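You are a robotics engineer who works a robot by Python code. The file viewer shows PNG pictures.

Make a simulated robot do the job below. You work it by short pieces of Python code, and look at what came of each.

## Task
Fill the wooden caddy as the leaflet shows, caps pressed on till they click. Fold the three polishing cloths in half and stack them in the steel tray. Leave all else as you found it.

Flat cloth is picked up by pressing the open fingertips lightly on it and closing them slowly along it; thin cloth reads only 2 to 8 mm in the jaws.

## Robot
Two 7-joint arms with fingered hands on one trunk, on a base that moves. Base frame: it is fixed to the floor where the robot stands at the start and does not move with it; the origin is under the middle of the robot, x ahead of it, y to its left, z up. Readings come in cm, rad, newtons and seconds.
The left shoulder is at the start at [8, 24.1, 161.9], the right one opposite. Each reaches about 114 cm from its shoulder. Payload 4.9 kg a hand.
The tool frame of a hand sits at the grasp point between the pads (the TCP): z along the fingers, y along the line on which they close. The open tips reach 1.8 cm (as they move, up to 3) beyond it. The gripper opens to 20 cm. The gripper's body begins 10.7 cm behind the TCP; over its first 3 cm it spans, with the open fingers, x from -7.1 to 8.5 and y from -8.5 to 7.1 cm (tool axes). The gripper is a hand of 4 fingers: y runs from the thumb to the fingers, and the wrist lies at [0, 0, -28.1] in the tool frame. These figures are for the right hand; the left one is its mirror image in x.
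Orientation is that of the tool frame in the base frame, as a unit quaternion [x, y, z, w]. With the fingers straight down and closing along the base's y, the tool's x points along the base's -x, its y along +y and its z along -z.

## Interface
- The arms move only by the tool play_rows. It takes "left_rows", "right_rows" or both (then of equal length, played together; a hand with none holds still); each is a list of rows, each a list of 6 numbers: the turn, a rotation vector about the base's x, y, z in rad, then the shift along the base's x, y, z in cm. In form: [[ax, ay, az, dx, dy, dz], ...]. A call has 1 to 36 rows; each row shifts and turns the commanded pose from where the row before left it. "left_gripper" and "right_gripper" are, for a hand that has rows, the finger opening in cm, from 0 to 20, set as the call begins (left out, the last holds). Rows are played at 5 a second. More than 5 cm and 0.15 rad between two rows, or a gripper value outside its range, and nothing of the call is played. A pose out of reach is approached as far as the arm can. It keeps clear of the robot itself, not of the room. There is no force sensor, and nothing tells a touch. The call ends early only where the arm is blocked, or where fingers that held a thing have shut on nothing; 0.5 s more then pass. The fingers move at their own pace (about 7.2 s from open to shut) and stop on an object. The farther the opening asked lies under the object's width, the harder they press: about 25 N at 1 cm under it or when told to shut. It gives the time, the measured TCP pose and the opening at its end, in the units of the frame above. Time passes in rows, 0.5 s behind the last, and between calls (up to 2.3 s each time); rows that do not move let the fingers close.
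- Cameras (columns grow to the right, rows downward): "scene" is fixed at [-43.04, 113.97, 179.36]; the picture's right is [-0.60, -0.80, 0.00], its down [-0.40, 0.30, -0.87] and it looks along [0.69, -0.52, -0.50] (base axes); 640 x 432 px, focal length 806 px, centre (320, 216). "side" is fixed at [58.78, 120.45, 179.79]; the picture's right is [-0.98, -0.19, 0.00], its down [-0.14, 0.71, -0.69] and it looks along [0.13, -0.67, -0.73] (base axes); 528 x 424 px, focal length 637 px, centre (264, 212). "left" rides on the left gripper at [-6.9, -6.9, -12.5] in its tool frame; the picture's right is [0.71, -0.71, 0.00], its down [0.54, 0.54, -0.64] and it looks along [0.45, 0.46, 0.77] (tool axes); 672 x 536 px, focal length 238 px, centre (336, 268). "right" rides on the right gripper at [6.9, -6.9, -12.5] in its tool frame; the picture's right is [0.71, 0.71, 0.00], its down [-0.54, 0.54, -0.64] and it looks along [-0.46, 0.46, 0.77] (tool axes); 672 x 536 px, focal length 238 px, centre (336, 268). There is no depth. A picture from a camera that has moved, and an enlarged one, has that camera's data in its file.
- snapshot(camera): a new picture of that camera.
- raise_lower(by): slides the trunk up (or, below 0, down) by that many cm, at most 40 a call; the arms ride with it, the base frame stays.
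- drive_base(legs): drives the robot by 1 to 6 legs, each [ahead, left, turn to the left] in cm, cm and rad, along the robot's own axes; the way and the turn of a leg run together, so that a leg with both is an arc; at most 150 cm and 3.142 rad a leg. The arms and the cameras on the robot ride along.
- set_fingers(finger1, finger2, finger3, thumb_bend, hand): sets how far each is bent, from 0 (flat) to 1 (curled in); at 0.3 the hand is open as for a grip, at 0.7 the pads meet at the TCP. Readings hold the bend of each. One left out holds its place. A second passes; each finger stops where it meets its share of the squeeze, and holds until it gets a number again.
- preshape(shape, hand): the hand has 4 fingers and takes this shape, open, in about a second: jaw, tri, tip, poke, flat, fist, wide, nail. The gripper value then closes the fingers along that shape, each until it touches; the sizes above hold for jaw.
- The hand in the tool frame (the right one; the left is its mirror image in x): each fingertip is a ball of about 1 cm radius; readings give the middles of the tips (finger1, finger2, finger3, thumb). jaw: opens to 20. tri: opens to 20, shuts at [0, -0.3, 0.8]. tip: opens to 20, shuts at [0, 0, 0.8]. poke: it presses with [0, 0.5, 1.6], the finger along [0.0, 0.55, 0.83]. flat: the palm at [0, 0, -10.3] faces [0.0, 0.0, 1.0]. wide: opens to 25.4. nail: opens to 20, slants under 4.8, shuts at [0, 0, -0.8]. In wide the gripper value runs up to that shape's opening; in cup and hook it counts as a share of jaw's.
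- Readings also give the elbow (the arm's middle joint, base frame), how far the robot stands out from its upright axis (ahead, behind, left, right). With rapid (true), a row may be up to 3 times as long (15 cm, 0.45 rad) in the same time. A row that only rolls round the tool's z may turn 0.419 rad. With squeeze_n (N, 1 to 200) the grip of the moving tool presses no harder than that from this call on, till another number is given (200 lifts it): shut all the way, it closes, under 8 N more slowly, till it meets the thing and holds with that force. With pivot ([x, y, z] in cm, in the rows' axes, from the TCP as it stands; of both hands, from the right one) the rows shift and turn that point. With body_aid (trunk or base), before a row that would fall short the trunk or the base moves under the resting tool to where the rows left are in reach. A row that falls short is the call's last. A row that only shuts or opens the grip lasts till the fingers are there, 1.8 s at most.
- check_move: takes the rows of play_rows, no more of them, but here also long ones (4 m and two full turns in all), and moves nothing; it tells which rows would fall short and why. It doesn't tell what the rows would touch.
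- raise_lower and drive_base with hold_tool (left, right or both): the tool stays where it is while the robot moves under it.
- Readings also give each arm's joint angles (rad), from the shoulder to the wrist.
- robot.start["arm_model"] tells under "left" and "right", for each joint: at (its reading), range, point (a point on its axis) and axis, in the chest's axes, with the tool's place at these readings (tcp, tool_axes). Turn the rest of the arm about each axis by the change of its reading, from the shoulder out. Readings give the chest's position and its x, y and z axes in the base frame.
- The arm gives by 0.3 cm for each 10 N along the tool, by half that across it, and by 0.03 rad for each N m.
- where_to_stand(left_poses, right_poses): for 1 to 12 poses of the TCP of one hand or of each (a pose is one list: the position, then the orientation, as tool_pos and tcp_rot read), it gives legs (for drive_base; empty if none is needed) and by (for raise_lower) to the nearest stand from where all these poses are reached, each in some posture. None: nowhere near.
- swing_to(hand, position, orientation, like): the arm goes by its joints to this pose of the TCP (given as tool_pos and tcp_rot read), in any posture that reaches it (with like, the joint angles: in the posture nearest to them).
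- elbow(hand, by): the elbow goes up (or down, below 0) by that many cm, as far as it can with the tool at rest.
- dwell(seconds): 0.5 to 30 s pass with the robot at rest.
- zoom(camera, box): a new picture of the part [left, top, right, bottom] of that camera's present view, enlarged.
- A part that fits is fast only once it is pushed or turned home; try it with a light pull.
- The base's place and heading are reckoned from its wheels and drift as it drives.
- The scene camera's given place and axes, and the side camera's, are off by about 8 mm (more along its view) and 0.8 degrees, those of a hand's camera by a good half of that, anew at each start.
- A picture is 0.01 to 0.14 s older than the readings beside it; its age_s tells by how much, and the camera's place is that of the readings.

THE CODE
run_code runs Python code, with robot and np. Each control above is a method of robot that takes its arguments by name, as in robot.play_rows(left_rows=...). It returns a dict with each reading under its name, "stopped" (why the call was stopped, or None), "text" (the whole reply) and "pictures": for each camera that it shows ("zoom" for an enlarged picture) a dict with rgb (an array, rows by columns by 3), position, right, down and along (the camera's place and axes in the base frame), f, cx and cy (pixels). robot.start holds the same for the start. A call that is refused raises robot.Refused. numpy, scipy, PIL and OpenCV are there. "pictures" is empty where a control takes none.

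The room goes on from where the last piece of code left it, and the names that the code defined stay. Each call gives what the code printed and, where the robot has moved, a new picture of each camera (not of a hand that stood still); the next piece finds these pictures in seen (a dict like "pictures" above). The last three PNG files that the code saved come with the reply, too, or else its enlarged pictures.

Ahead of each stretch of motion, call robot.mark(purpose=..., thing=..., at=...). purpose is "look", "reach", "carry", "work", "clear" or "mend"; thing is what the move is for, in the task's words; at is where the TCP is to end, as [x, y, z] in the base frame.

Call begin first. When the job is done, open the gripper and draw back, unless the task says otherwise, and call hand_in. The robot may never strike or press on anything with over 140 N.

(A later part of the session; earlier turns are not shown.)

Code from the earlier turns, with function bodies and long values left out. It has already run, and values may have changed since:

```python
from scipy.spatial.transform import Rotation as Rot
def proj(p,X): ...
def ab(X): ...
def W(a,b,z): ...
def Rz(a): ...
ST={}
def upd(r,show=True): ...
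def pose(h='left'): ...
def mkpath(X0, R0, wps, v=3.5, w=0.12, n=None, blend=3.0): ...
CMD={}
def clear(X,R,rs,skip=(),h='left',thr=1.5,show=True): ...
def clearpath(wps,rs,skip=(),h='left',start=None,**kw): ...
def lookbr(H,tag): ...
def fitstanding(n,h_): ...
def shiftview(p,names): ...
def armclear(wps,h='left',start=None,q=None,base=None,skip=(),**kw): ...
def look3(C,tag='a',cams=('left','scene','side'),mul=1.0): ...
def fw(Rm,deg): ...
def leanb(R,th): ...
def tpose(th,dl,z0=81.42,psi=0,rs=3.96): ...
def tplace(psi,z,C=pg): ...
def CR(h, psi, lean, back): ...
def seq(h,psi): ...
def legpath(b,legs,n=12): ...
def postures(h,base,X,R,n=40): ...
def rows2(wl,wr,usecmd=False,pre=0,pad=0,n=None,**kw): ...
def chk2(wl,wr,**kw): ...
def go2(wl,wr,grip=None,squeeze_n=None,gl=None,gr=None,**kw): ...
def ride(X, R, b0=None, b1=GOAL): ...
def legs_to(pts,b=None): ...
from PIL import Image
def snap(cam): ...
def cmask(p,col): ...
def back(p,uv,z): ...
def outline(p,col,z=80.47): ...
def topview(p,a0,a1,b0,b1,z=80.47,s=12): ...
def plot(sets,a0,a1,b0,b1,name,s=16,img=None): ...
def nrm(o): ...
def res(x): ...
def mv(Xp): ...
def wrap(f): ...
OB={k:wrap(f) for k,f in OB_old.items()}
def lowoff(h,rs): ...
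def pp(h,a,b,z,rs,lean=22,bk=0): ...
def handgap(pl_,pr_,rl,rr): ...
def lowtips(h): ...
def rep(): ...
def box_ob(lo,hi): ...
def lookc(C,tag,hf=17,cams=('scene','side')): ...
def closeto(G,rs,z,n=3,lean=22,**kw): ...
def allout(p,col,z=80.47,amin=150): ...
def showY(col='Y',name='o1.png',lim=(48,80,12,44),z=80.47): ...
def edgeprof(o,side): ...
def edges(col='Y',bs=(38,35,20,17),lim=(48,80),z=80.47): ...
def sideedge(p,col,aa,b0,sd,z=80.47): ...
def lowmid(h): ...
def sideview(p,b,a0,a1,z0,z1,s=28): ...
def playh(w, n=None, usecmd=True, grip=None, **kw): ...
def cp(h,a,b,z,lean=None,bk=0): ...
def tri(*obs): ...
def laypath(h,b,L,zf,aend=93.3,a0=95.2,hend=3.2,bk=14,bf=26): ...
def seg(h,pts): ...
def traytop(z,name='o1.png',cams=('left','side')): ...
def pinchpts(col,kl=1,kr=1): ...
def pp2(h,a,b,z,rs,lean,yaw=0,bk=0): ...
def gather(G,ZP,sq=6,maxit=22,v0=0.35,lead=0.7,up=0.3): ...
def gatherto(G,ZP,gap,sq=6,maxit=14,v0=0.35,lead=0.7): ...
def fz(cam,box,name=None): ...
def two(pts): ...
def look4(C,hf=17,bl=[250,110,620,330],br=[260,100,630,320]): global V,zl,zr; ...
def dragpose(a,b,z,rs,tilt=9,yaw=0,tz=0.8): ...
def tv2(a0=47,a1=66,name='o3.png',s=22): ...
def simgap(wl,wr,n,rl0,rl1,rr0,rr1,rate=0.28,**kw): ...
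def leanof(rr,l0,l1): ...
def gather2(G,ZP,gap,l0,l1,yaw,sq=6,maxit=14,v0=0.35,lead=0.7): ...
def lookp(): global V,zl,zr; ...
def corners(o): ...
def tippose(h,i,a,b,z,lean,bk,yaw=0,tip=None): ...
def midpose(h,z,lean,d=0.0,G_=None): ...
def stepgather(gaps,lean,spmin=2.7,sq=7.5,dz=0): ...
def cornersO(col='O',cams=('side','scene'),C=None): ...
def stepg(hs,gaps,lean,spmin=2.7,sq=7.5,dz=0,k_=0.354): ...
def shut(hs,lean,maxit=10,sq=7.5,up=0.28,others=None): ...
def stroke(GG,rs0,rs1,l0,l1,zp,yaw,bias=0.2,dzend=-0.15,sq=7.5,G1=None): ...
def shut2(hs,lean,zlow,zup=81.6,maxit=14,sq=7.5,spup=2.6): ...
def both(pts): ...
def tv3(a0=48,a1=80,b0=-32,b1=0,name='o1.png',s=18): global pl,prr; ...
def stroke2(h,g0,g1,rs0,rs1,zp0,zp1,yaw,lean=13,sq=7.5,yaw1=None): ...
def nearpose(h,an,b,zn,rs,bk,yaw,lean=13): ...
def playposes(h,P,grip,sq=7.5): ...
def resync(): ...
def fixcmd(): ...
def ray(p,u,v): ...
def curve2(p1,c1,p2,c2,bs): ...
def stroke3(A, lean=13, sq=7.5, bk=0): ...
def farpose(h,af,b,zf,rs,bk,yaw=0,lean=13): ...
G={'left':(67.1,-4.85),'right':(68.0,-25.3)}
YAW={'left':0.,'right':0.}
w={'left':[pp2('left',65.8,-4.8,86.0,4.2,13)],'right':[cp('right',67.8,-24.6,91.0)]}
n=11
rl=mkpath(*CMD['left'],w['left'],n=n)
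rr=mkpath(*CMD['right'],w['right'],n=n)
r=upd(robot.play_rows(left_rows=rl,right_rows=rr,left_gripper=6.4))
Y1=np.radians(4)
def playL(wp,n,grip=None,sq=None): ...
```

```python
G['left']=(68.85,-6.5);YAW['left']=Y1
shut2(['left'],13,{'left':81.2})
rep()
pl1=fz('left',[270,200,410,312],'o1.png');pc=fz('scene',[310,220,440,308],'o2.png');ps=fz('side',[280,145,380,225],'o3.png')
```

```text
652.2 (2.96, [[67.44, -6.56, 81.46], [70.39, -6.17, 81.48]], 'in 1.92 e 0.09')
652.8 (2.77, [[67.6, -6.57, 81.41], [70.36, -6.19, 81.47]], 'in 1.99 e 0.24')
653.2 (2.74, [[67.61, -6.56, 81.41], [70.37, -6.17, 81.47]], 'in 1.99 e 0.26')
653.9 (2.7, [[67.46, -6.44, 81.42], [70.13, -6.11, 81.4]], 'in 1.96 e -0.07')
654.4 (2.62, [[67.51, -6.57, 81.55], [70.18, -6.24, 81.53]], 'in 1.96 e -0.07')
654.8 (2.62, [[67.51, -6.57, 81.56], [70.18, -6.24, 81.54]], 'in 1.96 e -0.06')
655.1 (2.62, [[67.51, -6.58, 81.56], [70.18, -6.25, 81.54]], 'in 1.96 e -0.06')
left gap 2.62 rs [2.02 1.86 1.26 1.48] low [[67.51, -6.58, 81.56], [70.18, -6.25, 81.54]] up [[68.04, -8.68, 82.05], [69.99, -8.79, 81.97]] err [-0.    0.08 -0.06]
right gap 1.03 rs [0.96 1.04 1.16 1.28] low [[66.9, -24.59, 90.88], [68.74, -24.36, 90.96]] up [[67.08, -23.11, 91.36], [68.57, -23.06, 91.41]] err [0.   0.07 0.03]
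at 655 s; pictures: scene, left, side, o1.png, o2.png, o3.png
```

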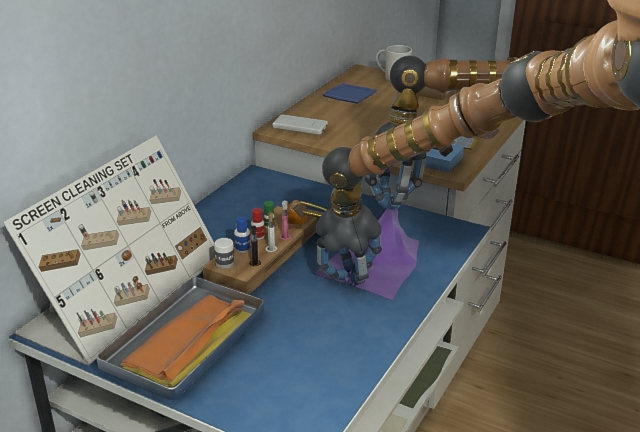

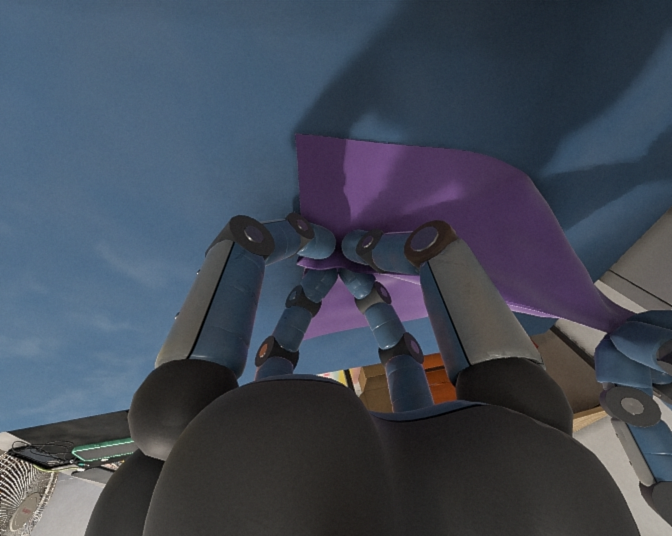

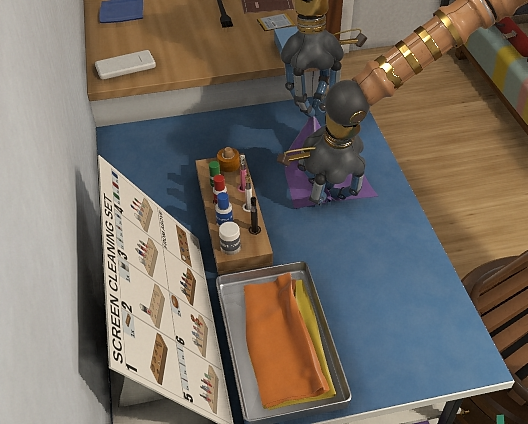

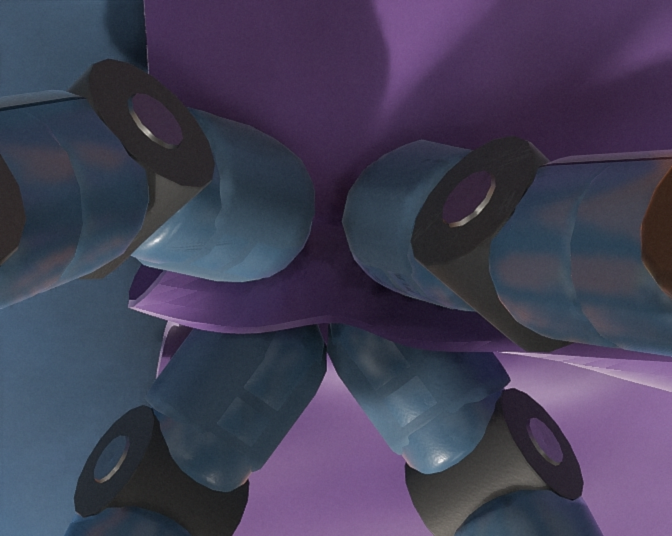

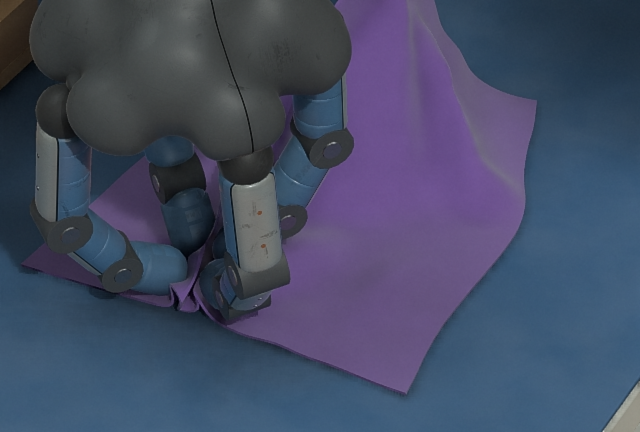

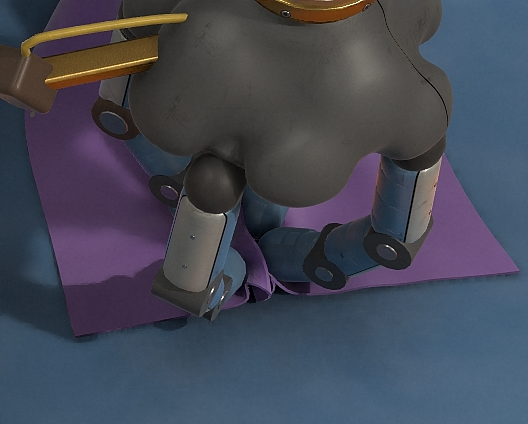

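```python
r=playh({'left':[midpose('left',81.5,13)]},n=3,grip=0,squeeze_n=25);print(r['stopped']);rep()
if ST['stopped']: fixcmd()
LM={h:lowmid(h) for h in('left','right')}
print({h:ab(CMD[h][0]+CMD[h][1]@LM[h]).round(2) for h in LM})
pl1=fz('left',[270,200,410,312],'o1.png');ps=fz('side',[280,145,380,225],'o3.png')
```

```text
None
left gap 2.32 rs [1.31 1.36 1.22 1.12] low [[67.91, -6.81, 81.9], [69.96, -6.98, 82.01]] up [[67.79, -8.29, 82.03], [69.72, -8.54, 82.01]] err [-0.01  0.07  0.04]
right gap 1.03 rs [0.96 1.04 1.16 1.28] low [[66.91, -24.58, 90.87], [68.74, -24.35, 90.95]] up [[67.08, -23.1, 91.35], [68.57, -23.05, 91.4]] err [0.01 0.08 0.02]
{'left': array([68.94, -6.97, 81.91]), 'right': array([ 67.81, -24.55,  90.89])}
at 656 s; pictures: scene, left, side, o1.png, o3.png
```

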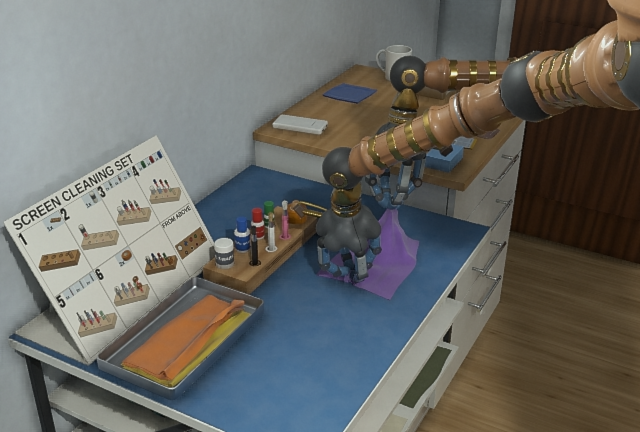

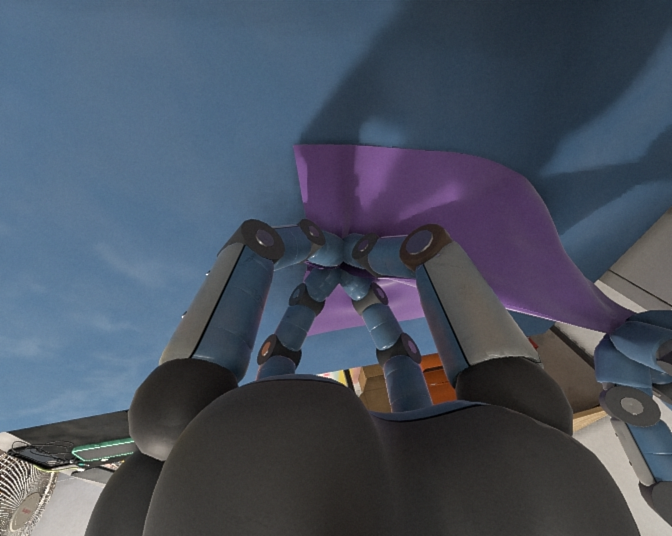

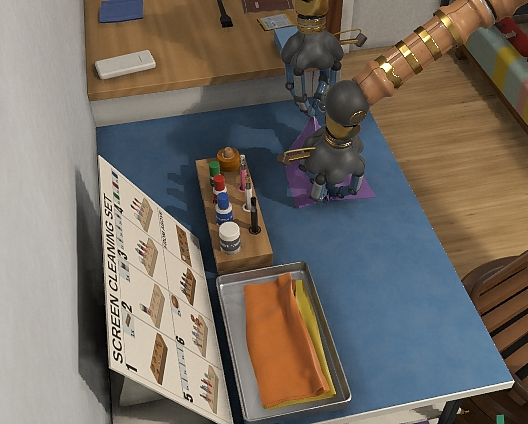

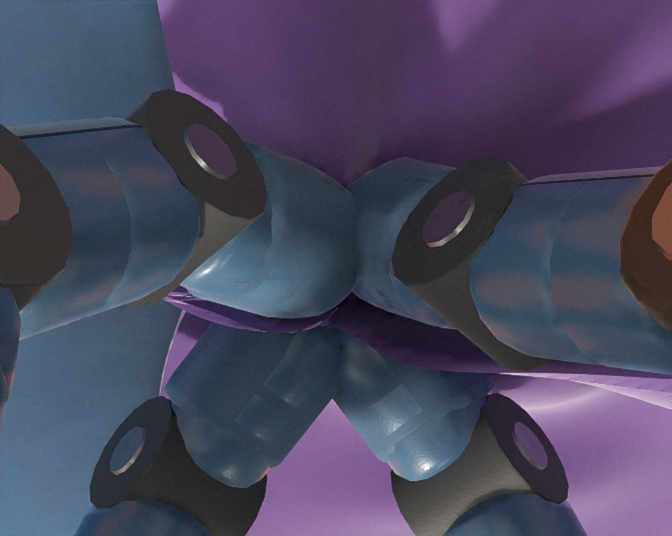

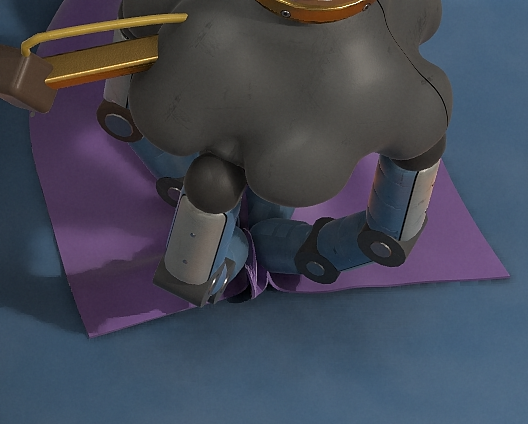

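```python
HB={'left':9.8,'right':-9.8}
def line(h,pts,Rs=None): return [cp(h,*p) for p in pts]
# rows built so that the pinch spacing stays near 19.6
Lp=[(68.9,-6.6,82.8),(68.8,-6.2,83.9),(68.7,-5.75,85.2),(68.5,-5.35,86.7),(68.4,-5.0,88.3),(68.2,-4.7,90.0),(68.1,-4.3,91.6),(68.1,-3.7,93.0),(68.2,-2.9,94.2),(68.4,-1.9,95.1),(68.7,-0.8,95.6),(69,0.3,95.8)]
Rz_=[90.9,90.9,90.9,91.0,91.3,91.8,92.6,93.5,94.4,95.2,95.6,95.8]
Rp=[]
for (a,b,z),zr2,k in zip(Lp,Rz_,np.linspace(0,1,12)):
    ar=67.8+(a-67.8)*k;Rp.append((ar,b-np.sqrt(19.62**2-(z-zr2)**2-(a-ar)**2),zr2))
print(np.round(Rp,1).tolist())
a={}
for h,P in(('left',Lp),('right',Rp)):
    X,R=CMD[h];rows=[]
    for i,p in enumerate(P):
        R2=cp(h,*p)[1]
        if h=='left': R2=Rz(Y1*(1-(i+1)/12))@R2
        X2=W(*p)-R2@LM[h];rows.append(list(map(float,np.concatenate([Rot.from_matrix(R2@R.T).as_rotvec(),X2-X]))));X,R=X2,R2
    a[h+'_rows']=rows;CMD[h]=(X,R)
robot.mark(purpose='carry',thing='purple polishing cloth',at=list(map(float,CMD['left'][0])))
r=upd(robot.play_rows(**a));print(r['stopped']);rep()
if ST['stopped']: fixcmd()
V=lookc(W(69,-9.5,90),'v',hf=17,cams=('scene','side'))
for p,n_ in zip(V,('o1.png','o2.png')): Image.fromarray(np.asarray(p['rgb'],np.uint8)).save(n_)
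```

```text
[[67.8, -24.4, 90.9], [67.9, -24.5, 90.9], [68.0, -24.5, 90.9], [68.0, -24.5, 91.0], [68.0, -24.4, 91.3], [68.0, -24.2, 91.8], [68.0, -23.9, 92.6], [68.0, -23.3, 93.5], [68.1, -22.5, 94.4], [68.3, -21.5, 95.2], [68.6, -20.4, 95.6], [69.0, -19.3, 95.8]]
None
left gap 2.24 rs [1.17 1.36 1.2  1.12] low [[67.96, 0.59, 95.74], [69.9, 0.17, 95.93]] up [[67.81, -1.02, 95.79], [69.64, -1.26, 95.83]] err [-0.02  0.13 -0.01]
right gap 0.99 rs [0.82 0.94 1.16 1.28] low [[68.05, -19.3, 95.77], [69.89, -19.07, 95.85]] up [[68.32, -17.95, 96.28], [69.57, -17.76, 96.28]] err [-0.03  0.13  0.01]
at 659 s; pictures: scene, right, left, side, o1.png, o2.png
```

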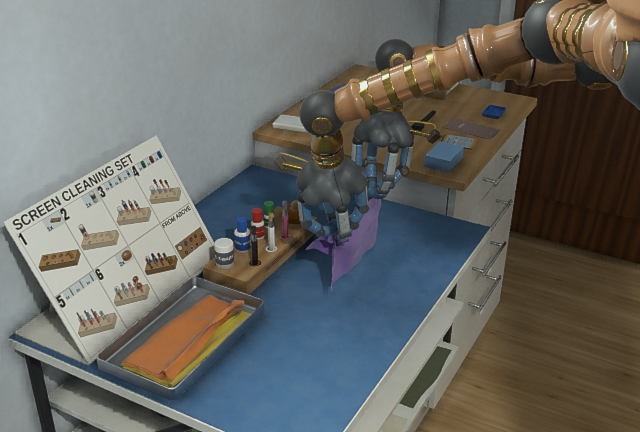

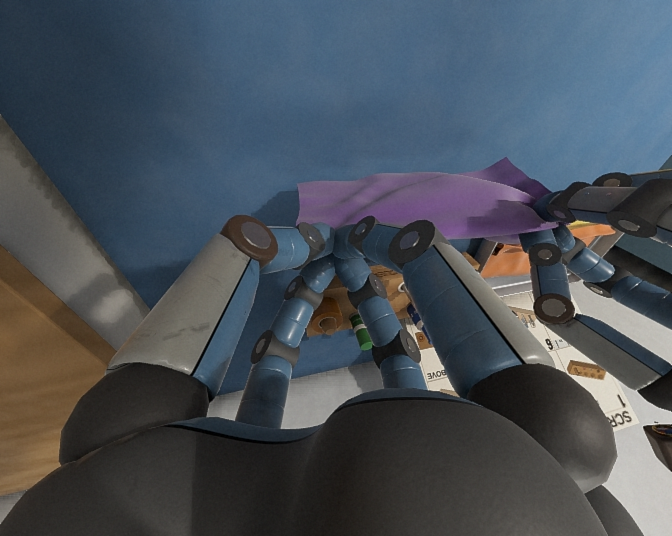

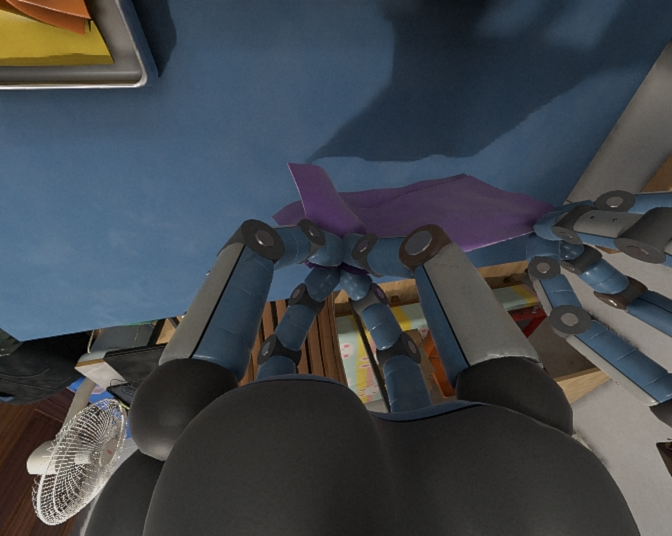

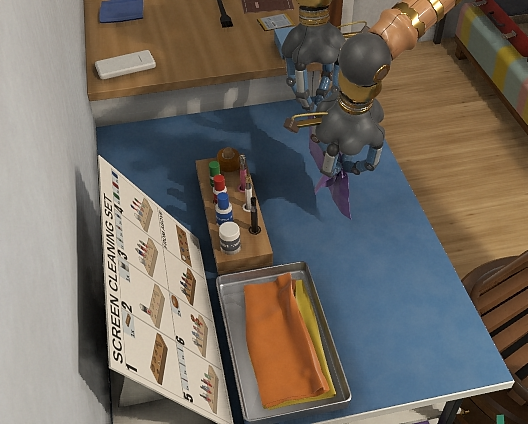

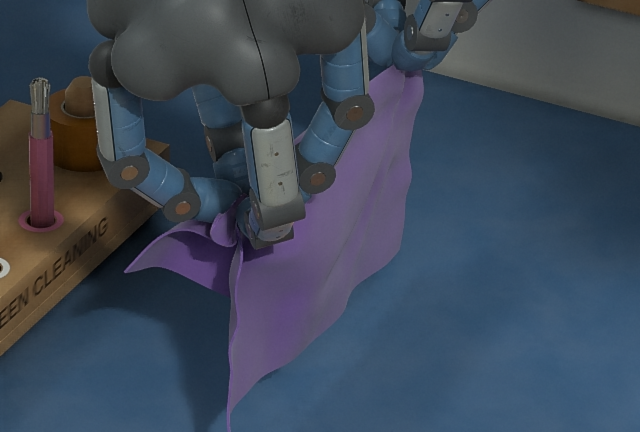

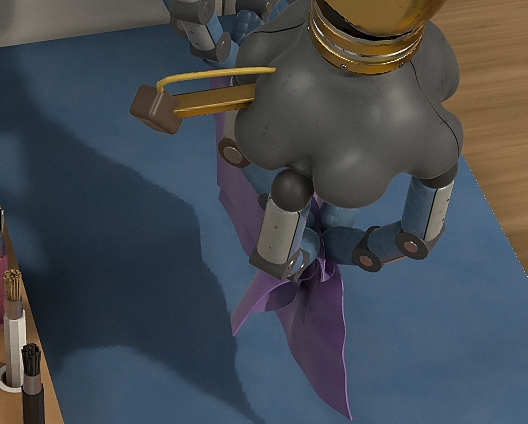

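```python
pl=snap('left');prr=snap('right')
C={}
C['Lfar']=tri((V[1],234,335),(V[0],124,272),(pl,288,163));C['Lnear']=tri((V[1],351,420),(V[0],229,430),(pl,273,218),(prr,506,157))
C['Rfar']=tri((V[1],218,184),(pl,464,174.5));C['Rnear']=tri((V[0],400,254),(prr,298.5,183))
for k,v in C.items():
    h='left' if k[0]=='L' else 'right';m=lowtips(h)[0].mean(0);d=v-m;print(k,d.round(2),'L(a,z) %.2f  3d %.2f'%(np.hypot(d[0],d[2]),np.linalg.norm(d)))
fz('left',[260,140,580,300],'o1.png');fz('scene',[295,215,385,300],'o2.png');fz('side',[300,150,370,225],'o3.png')
```

```text
[74.48  2.27 91.48] res [0.07, 0.06, 0.09]
[67.21  4.39 84.98] res [0.3, 0.38, 0.07, 0.19]
[ 70.62 -15.93  87.05] res [0.32, 0.32]
[ 68.95 -19.58  82.25] res [0.11, 0.11]
Lfar [ 5.55  1.89 -4.35] L(a,z) 7.05  3d 7.30
Lnear [ -1.71   4.01 -10.86] L(a,z) 10.99  3d 11.70
Rfar [ 1.65  3.26 -8.76] L(a,z) 8.91  3d 9.49
Rnear [ -0.02  -0.39 -13.56] L(a,z) 13.56  3d 13.56
at 660 s; pictures: o1.png, o2.png, o3.png
```

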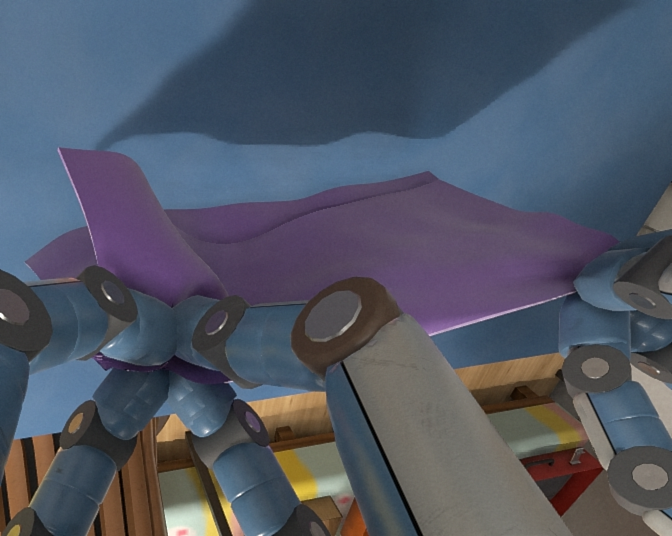

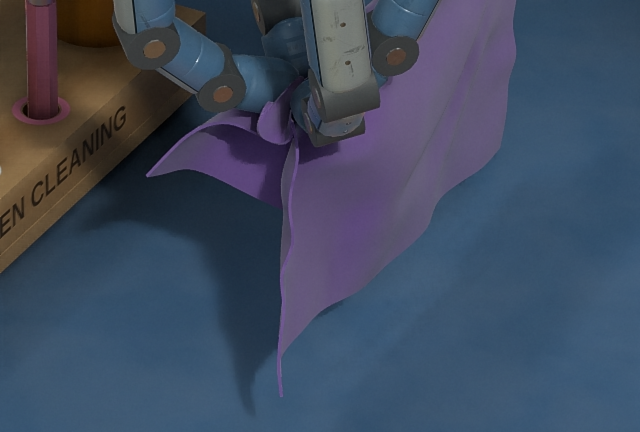

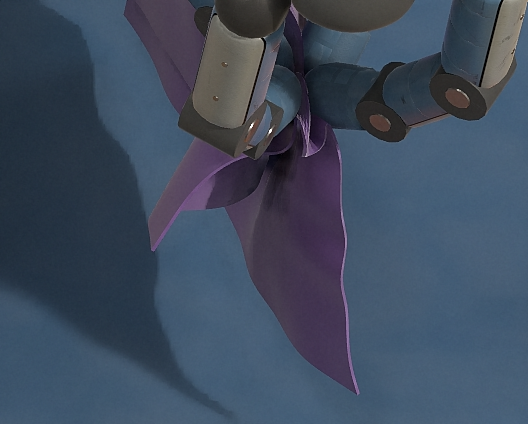

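```python
print(proj(pl,np.array([W(*C['Rnear'])])))
o,d=ray(pl,464,174.5)
for a_ in (68.5,69,69.5,70,70.5,71): print(a_,(o+d*(a_-o[0])/d[0]).round(2))
pa=fz('left',[400,150,560,278],'o1.png');ps=fz('side',[285,105,345,175],'o2.png');pb=fz('right',[270,150,400,254],'o3.png')
```

```text
[[462.01 175.67]]
68.5 [ 68.5  -21.08  80.76]
69 [ 69.   -19.99  82.04]
69.5 [ 69.5  -18.91  83.32]
70 [ 70.   -17.82  84.6 ]
70.5 [ 70.5  -16.74  85.88]
71 [ 71.   -15.65  87.16]
at 660 s; pictures: o1.png, o2.png, o3.png
```

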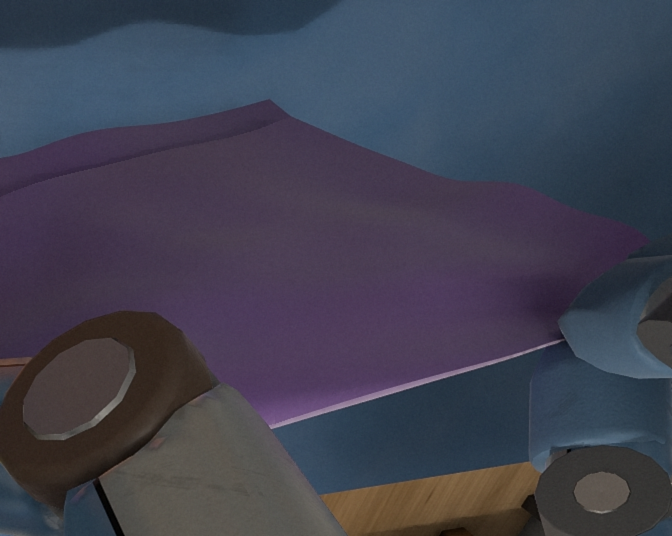

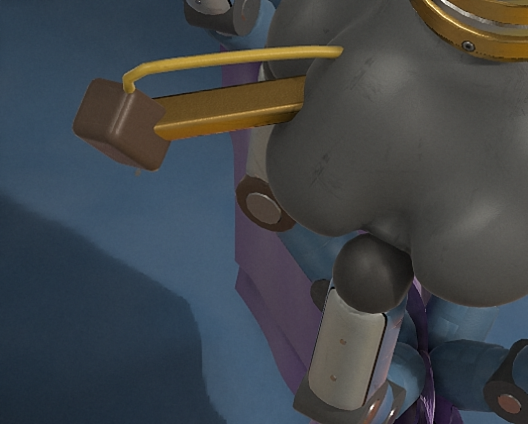

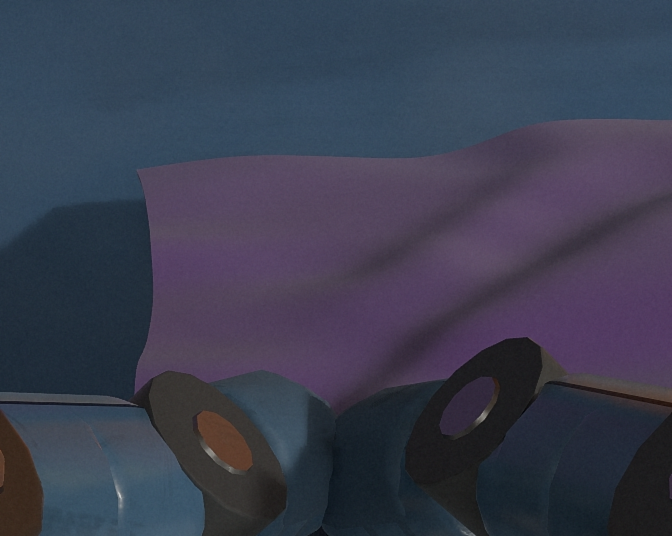

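```python
C['Rfar']=tri((pa,289,116),(ps,236,260));C['Rnear']=tri((pa,270,100),(ps,235,288),(pb,136,169),(V[0],400,254))
for k,v in C.items():
    h='left' if k[0]=='L' else 'right';m=lowtips(h)[0].mean(0);d=v-m;print(k,d.round(2),'L(a,z) %.2f  3d %.2f'%(np.hypot(d[0],d[2]),np.linalg.norm(d)))
pl1=fz('left',[260,140,580,300])
# lower edges in the plane a=69.3 as the left camera sees them
for nm,pts in(('near',[(27,262),(170,210),(290,200),(370,185)]),('far',[(190,238),(240,243),(300,215),(370,195)]),('crest',[(430,333),(500,315),(575,295)])):
    print(nm,[(lambda o,d:(o+d*(69.1-o[0])/d[0]).round(1).tolist())(*ray(pl1,*q)) for q in pts])
```

```text
[ 69.76 -18.11  85.24] res [0.07, 0.07]
[ 69.07 -19.9   82.11] res [0.06, 0.12, 0.1, 0.14]
Lfar [ 5.55  1.89 -4.35] L(a,z) 7.05  3d 7.30
Lnear [ -1.71   4.01 -10.86] L(a,z) 10.99  3d 11.70
Rfar [  0.79   1.08 -10.57] L(a,z) 10.60  3d 10.65
Rnear [  0.1   -0.71 -13.7 ] L(a,z) 13.70  3d 13.71
near [[69.1, 4.2, 88.4], [69.1, -3.2, 84.3], [69.1, -9.8, 84.5], [69.1, -15.2, 83.4]]
far [[69.1, -3.3, 87.7], [69.1, -5.4, 88.8], [69.1, -9.5, 86.4], [69.1, -14.4, 84.8]]
crest [[69.1, -9.6, 97.0], [69.1, -12.8, 96.6], [69.1, -16.7, 96.0]]
at 660 s; pictures: 1882_zoom.png
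```

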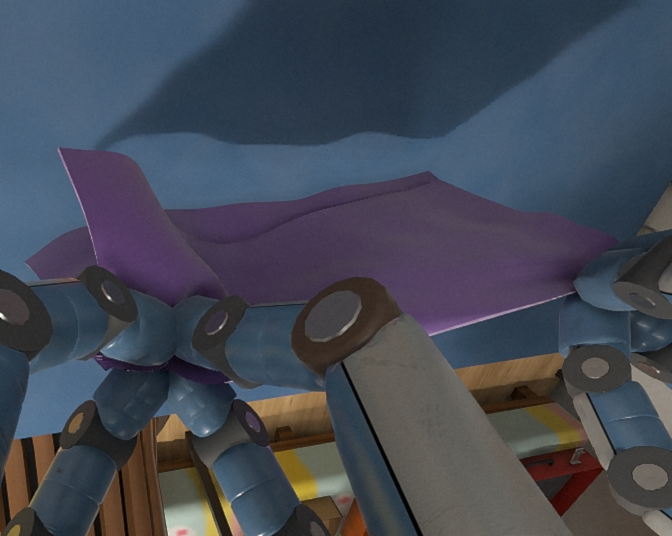

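```python
def pair(ar,zr,al,zl,bc,kr,kl,D=19.5):
    db=np.sqrt(D**2-(ar-al)**2-(zr-zl)**2);return cp('left',al,bc+db/2,zl,bk=kl),cp('right',ar,bc-db/2,zr,bk=kr)
def mkw(L): 
    P=[pair(*q) for q in L];return {'left':[p[0] for p in P],'right':[p[1] for p in P]}
BC=25.8
for kl,kr in((8,15),(12,18),(15,20),(18,22)):
    w=mkw([(70,97.9,70,95.3,-3,0,0),(73,98,73,95.3,20,4,2),(80,98,80,95.3,BC,10,6),(93.9,96,93.9,93.3,BC,kr,kl),(93.9,92.3,93.9,89.6,BC,kr,kl)])
    print(kl,kr);chk2(w['left'],w['right'],v=3)
    for h in w: clearpath(w[h],[1.3]*4,h=h,start=CMD[h],v=3)
```

```text
8 15
21 rows: every row is in reach
left fingertips at the last pose, as now bent (base frame): [[72.9, 70.1, 89.9], [71.0, 69.6, 89.5], [71.5, 68.2, 89.5], [73.2, 68.7, 89.8]]
right fingertips at the last pose, as now bent (base frame): [[78.4, 53.1, 92.6], [79.6, 53.7, 92.9], [80.5, 52.6, 92.6], [78.9, 51.8, 92.1]]
clearance 21 rows {}
clearance 21 rows {}
12 18
21 rows: every row is in reach
left fingertips at the last pose, as now bent (base frame): [[72.9, 70.1, 90.0], [71.1, 69.6, 89.4], [71.5, 68.2, 89.4], [73.2, 68.7, 89.9]]
right fingertips at the last pose, as now bent (base frame): [[78.4, 53.1, 92.6], [79.5, 53.7, 92.9], [80.4, 52.6, 92.6], [78.9, 51.8, 92.0]]
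clearance 21 rows {}
clearance 21 rows {}
15 20
21 rows: every row is in reach
left fingertips at the last pose, as now bent (base frame): [[72.8, 70.1, 90.0], [71.1, 69.6, 89.4], [71.5, 68.3, 89.4], [73.2, 68.7, 89.9]]
right fingertips at the last pose, as now bent (base frame): [[78.4, 53.1, 92.6], [79.5, 53.7, 93.0], [80.4, 52.6, 92.7], [78.9, 51.8, 92.0]]
clearance 21 rows {}
clearance 21 rows {}
18 22
21 rows: every row is in reach
left fingertips at the last pose, as now bent (base frame): [[72.8, 70.1, 90.1], [71.1, 69.7, 89.3], [71.5, 68.3, 89.3], [73.2, 68.7, 89.9]]
right fingertips at the last pose, as now bent (base frame): [[78.3, 53.1, 92.5], [79.5, 53.7, 93.0], [80.4, 52.6, 92.7], [78.9, 51.8, 92.0]]
clearance 21 rows {}
clearance 21 rows {}
at 660 s; pictures: scene, side
```

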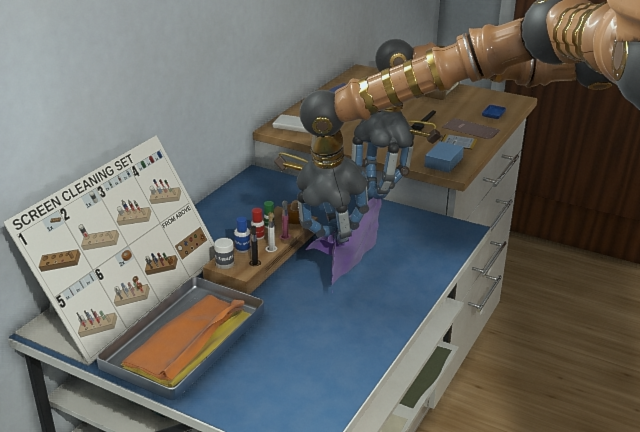

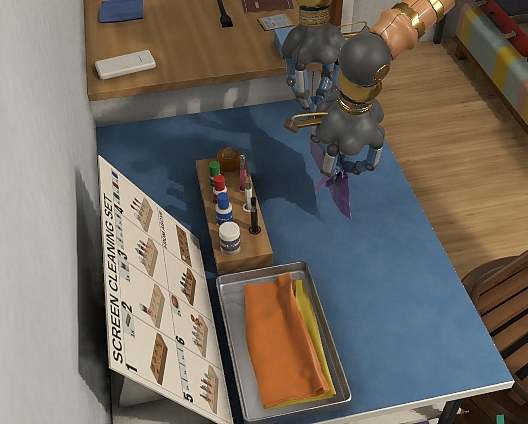

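```python
print(list(OB.keys()),clear(*pair(93.9,92.3,93.9,89.6,BC,18,10)[0],[1.3]*4,(),'left',8.0,False),clear(*pair(93.9,92.3,93.9,89.6,BC,18,10)[1],[1.3]*4,(),'right',8.0,False))
from scipy.ndimage import gaussian_filter1d
PS=np.array([69,95.8,69,95.8,-9.5,0,0],float)
def pairrows(L,v=1.6,sm=1.0,ease=2,D=19.5):
    P=np.array([PS]+[list(q) for q in L],float);d=np.diff(P,axis=0)
    seg=np.maximum(np.sqrt(d[:,0]**2+d[:,1]**2+d[:,4]**2),np.sqrt(d[:,2]**2+d[:,3]**2+d[:,4]**2));s=np.r_[0,np.cumsum(seg)]
    ss=np.linspace(0,s[-1],600);Q=np.stack([np.interp(ss,s,P[:,k]) for k in range(7)],1)
    if sm>0:
        m=int(3*sm/ss[1])+1;m=min(m,599);E=np.concatenate([2*Q[0]-Q[m:0:-1],Q,2*Q[-1]-Q[-2:-m-2:-1]]);Q=gaussian_filter1d(E,sm/ss[1],axis=0)[m:m+600]
    n=int(np.ceil(s[-1]/v))+ease;wt=np.minimum(1,np.minimum(np.arange(1,n+1),np.arange(n,0,-1))/(ease+1));t=np.cumsum(wt)/wt.sum()*s[-1]
    T=np.stack([np.interp(t,ss,Q[:,k]) for k in range(7)],1);out={'left':[],'right':[]};cur=dict(CMD)
    for q in T:
        for h,(X2,R2) in zip(('left','right'),pair(*q,D=D)):
            X,R=cur[h];out[h].append(list(map(float,np.concatenate([Rot.from_matrix(R2@R.T).as_rotvec(),X2-X]))));cur[h]=(X2,R2)
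    return out,cur,T
def playpair(L,**kw):
    global PS
    out,cur,T=pairrows(L,**kw)
    for i in range(0,len(T),36):
        r=upd(robot.play_rows(left_rows=out['left'][i:i+36],right_rows=out['right'][i:i+36]))
        if r['stopped']: print(r['stopped']);fixcmd();return
    CMD.update(cur);PS=T[-1];print(len(T),'rows');rep()
L=[(70,98.0,70,95.4,-2,0,0),(73,98.1,73,95.4,19,4,2),(79,98.1,79,95.4,BC,9,5),(90,98.0,90,95.3,BC,16,9),(93.6,96.4,93.6,93.7,BC,18,10)]
out,cur,T=pairrows(L,v=1.9,sm=2);print(len(T),T[::4].round(1))
robot.mark(purpose='carry',thing='purple polishing cloth',at=list(map(float,cur['left'][0])))
playpair(L,v=1.9,sm=2)
V=lookc(W(93,26,88),'v',hf=19,cams=('scene','side'))
for p,n_ in zip(V,('o1.png','o2.png')): Image.fromarray(np.asarray(p['rgb'],np.uint8)).save(n_)
```

```text
['table', 'caddy', 'wall', 'chest', 'box', 'remote', 'leaflet', 'peg', 'jar', 'blue', 'red', 'green', 'in_pink', 'in_white', 'in_black', 'tray'] {'table': (7.39, 0), 'leaflet': (5.16, 3), 'tray': (4.87, 0)} {'leaflet': (7.41, 3), 'jar': (6.07, 3), 'in_black': (7.08, 3)}
30 [[69.1 96.  69.1 95.8 -8.9  0.   0. ]
 [70.  97.7 70.  95.4 -2.3  0.1  0.1]
 [71.  98.  71.  95.4  5.2  1.4  0.7]
 [72.1 98.1 72.1 95.4 12.7  2.8  1.4]
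 [74.  98.1 74.  95.4 19.9  4.8  2.5]
 [79.1 98.1 79.1 95.4 25.1  8.9  4.9]
 [86.4 98.  86.4 95.3 25.8 13.7  7.7]
 [93.  96.6 93.  93.9 25.8 17.7  9.8]]
30 rows
left gap 2.24 rs [1.17 1.36 1.2  1.12] low [[92.59, 35.76, 93.51], [94.46, 35.35, 94.05]] up [[92.44, 34.16, 93.54], [94.23, 33.91, 93.9]] err [-0.02  0.15  0.04]
right gap 0.76 rs [0.86 0.85 1.16 1.28] low [[92.68, 16.18, 96.12], [94.4, 16.41, 96.76]] up [[92.78, 17.6, 96.57], [93.94, 17.71, 96.89]] err [-0.07  0.15  0.04]
at 668 s; pictures: scene, right, left, side, o1.png, o2.png
```

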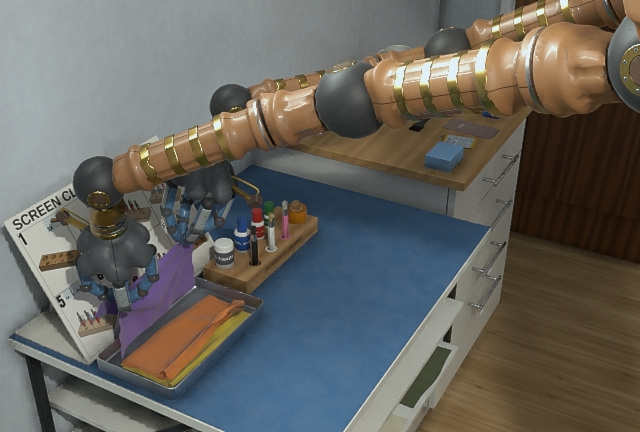

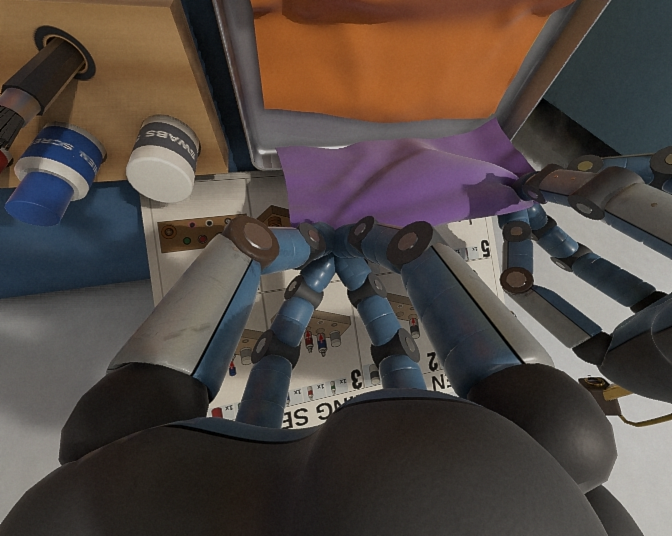

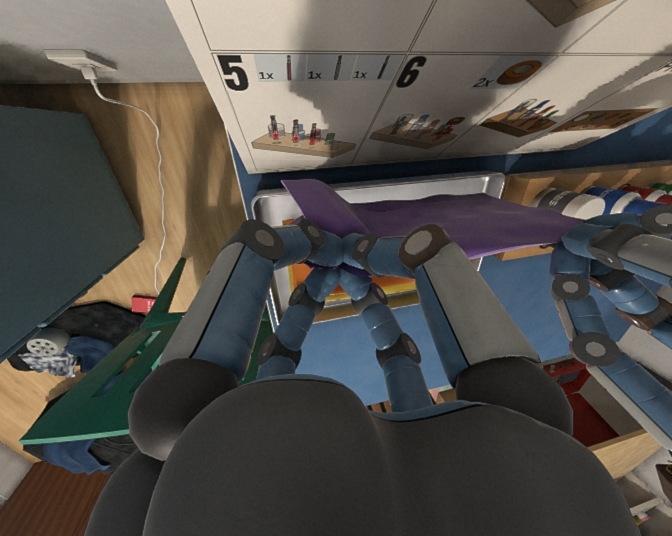

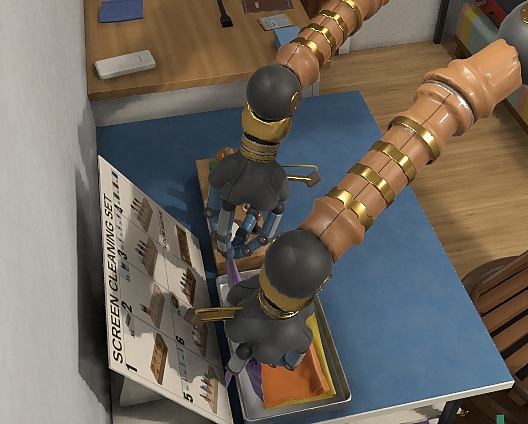

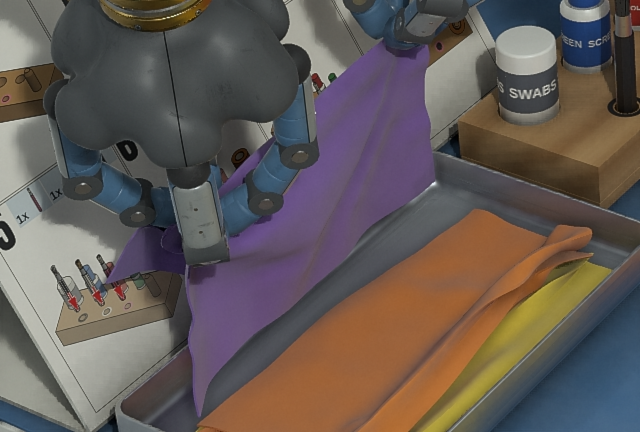

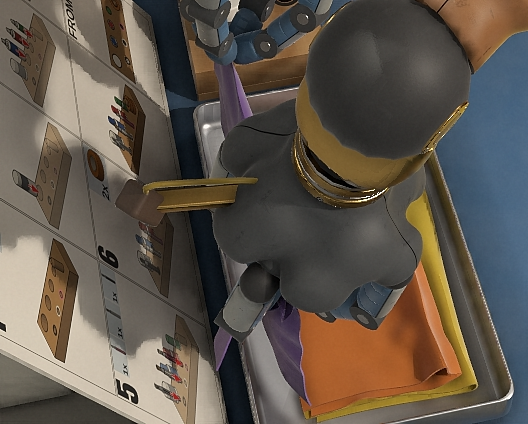

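```python
pl=snap('left');prr=snap('right')
C={}
C['Lnear']=tri((V[0],200,417),(V[1],310,404),(prr,496,119));C['Rnear']=tri((V[0],437,181),(prr,277,148));C['Lfar']=tri((V[0],103,284),(V[1],218,372),(pl,281,180))
for k,v in C.items():
    h='left' if k[0]=='L' else 'right';m=lowtips(h)[0].mean(0);d=v-m;print(k,d.round(2),'L(a,z) %.2f  3d %.2f'%(np.hypot(d[0],d[2]),np.linalg.norm(d)))
curve2(V[0],[(210,385),(260,325),(320,285),(360,235),(437,181)],prr,[(277,148),(345,149),(360,142),(400,138),(430,142),(470,128),(496,119)],(18,22,26,30,34))
fz('left',[260,150,600,290],'o1.png')
```

```text
[92.48 38.42 82.29] res [0.08, 0.08, 0.04]
[93.87 14.1  83.14] res [0.11, 0.11]
[98.63 38.2  89.18] res [0.05, 0.05, 0.04]
Lnear [ -1.05   2.86 -11.49] L(a,z) 11.54  3d 11.89
Rnear [  0.33  -2.2  -13.3 ] L(a,z) 13.31  3d 13.49
Lfar [ 5.1   2.64 -4.59] L(a,z) 6.86  3d 7.35
18 [94.68 18.   82.58] d 0.08
22 [96.31 22.   80.25] d 0.02
26 [94.25 26.   82.27] d 0.05
30 [94.37 30.   82.68] d 0.02
34 [95.5  34.   80.45] d 0.01
at 669 s; pictures: o1.png
```

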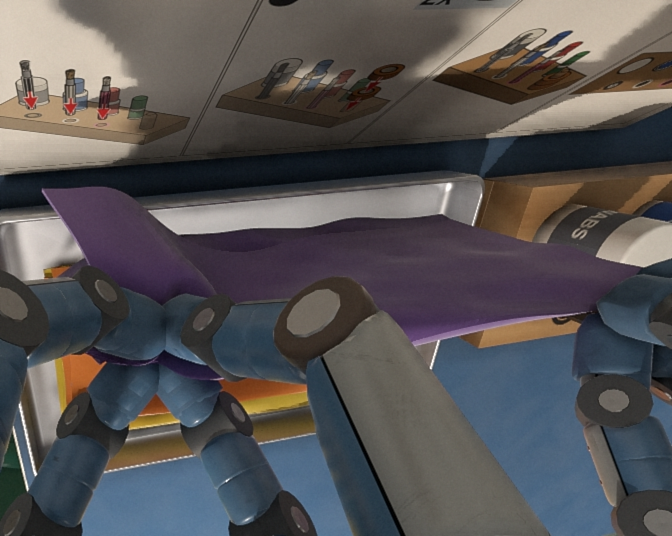

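```python
L=[(93.9,94.8,94.3,92.8,BC,18,10),(93.3,93.8,93.5,91.8,BC,18,10),(91.5,92.7,91.4,90.5,BC,17,9),(92.6,92.4,92.5,90.2,BC,18,9),(93.8,92.0,93.7,89.8,BC,18,10),(93.6,91.0,93.5,88.8,BC,18,10)]
out,cur,T=pairrows(L,v=0.85,sm=0.3,ease=1);print(len(T),T[:,:4].round(1).tolist())
robot.mark(purpose='carry',thing='purple polishing cloth',at=list(map(float,cur['left'][0])))
playpair(L,v=0.85,sm=0.3,ease=1)
V=lookc(W(92,26,85),'v',hf=19,cams=('scene','side'))
for p,n_ in zip(V,('o1.png','o2.png')): Image.fromarray(np.asarray(p['rgb'],np.uint8)).save(n_)
fz('left',[250,130,600,290],'o3.png')
```

```text
12 [[93.7, 96.0, 93.8, 93.5], [93.8, 95.2, 94.1, 93.0], [93.7, 94.5, 94.1, 92.5], [93.3, 93.9, 93.6, 91.9], [92.8, 93.5, 92.9, 91.4], [92.2, 93.1, 92.2, 91.0], [91.7, 92.8, 91.6, 90.6], [92.1, 92.5, 92.0, 90.3], [92.9, 92.3, 92.8, 90.1], [93.6, 92.0, 93.5, 89.8], [93.7, 91.4, 93.6, 89.2], [93.6, 91.0, 93.5, 88.8]]
12 rows
left gap 2.24 rs [1.17 1.36 1.2  1.12] low [[92.56, 35.8, 88.58], [94.43, 35.38, 89.11]] up [[92.4, 34.2, 88.61], [94.19, 33.94, 88.97]] err [0.04 0.16 0.01]
right gap 0.76 rs [0.86 0.85 1.16 1.28] low [[92.68, 16.11, 90.75], [94.41, 16.34, 91.39]] up [[92.79, 17.53, 91.2], [93.95, 17.64, 91.52]] err [-0.05  0.11  0.07]
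at 672 s; pictures: scene, right, left, side, o1.png, o2.png, o3.png
```

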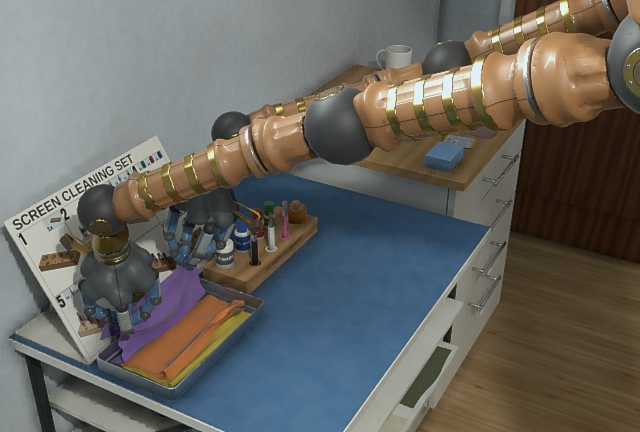

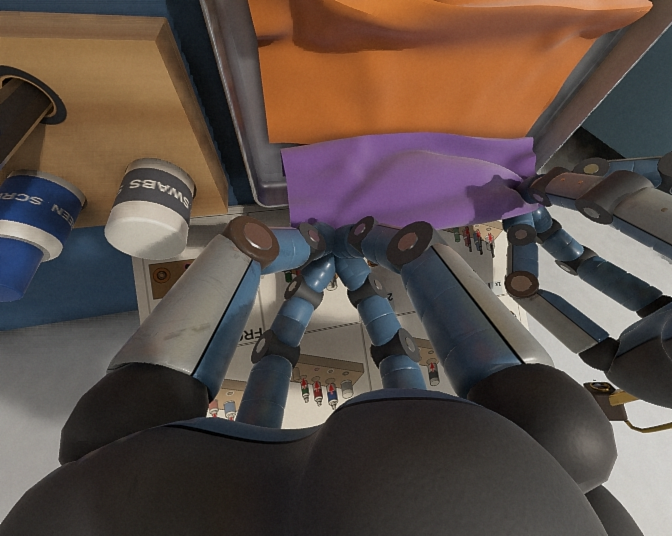

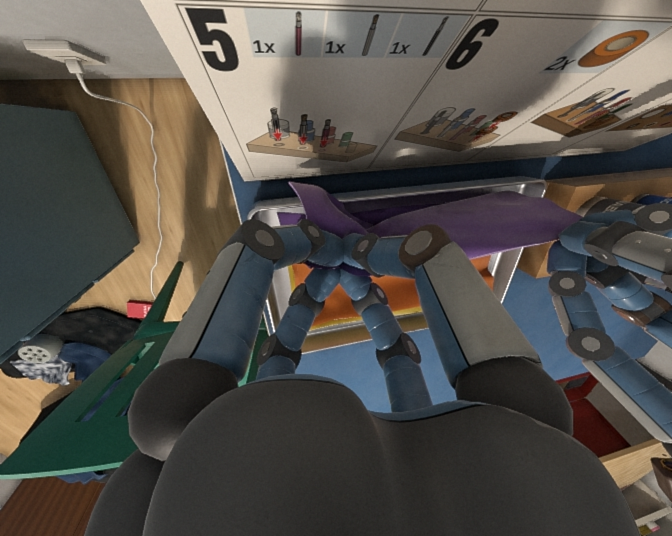

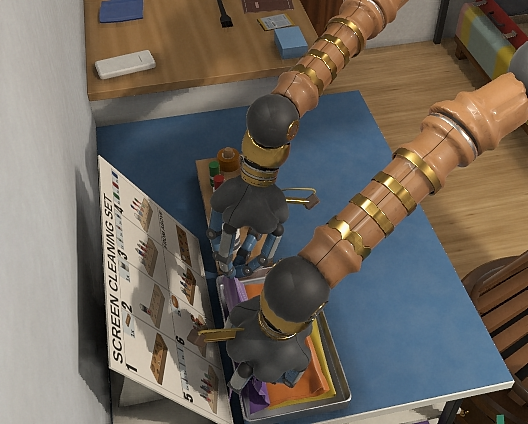

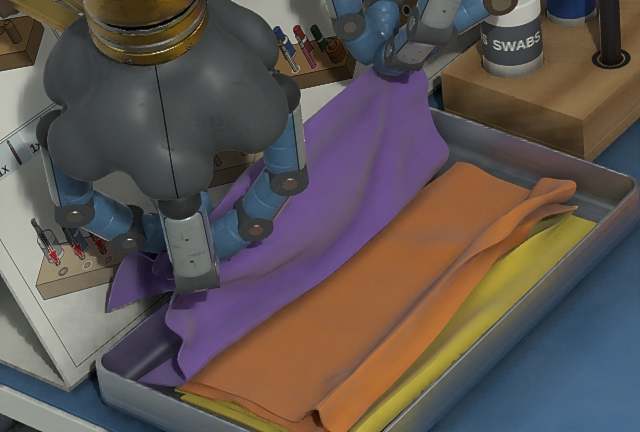

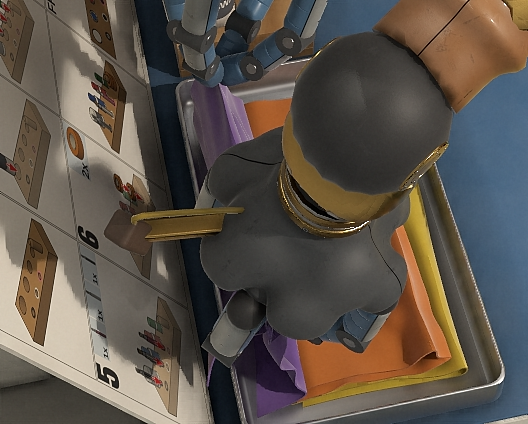

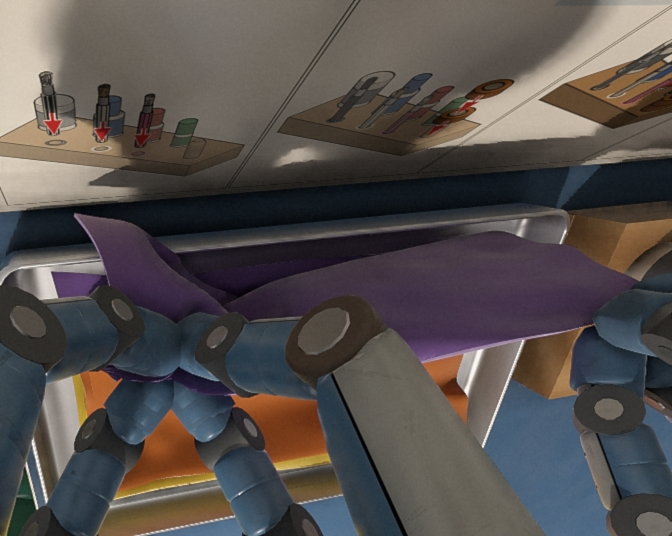

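```python
pa=fz('left',[400,160,590,290],'o1.png');ps=fz('side',[210,265,270,313],'o2.png');pl=snap('left')
Image.fromarray(plot([],86,100,9,44,None,s=24,img=topview(fz('left',[230,100,600,395]),86,100,9,44,z=81.0,s=24))).save('o3.png')
```

```text
at 672 s; pictures: o1.png, o2.png, o3.png
```

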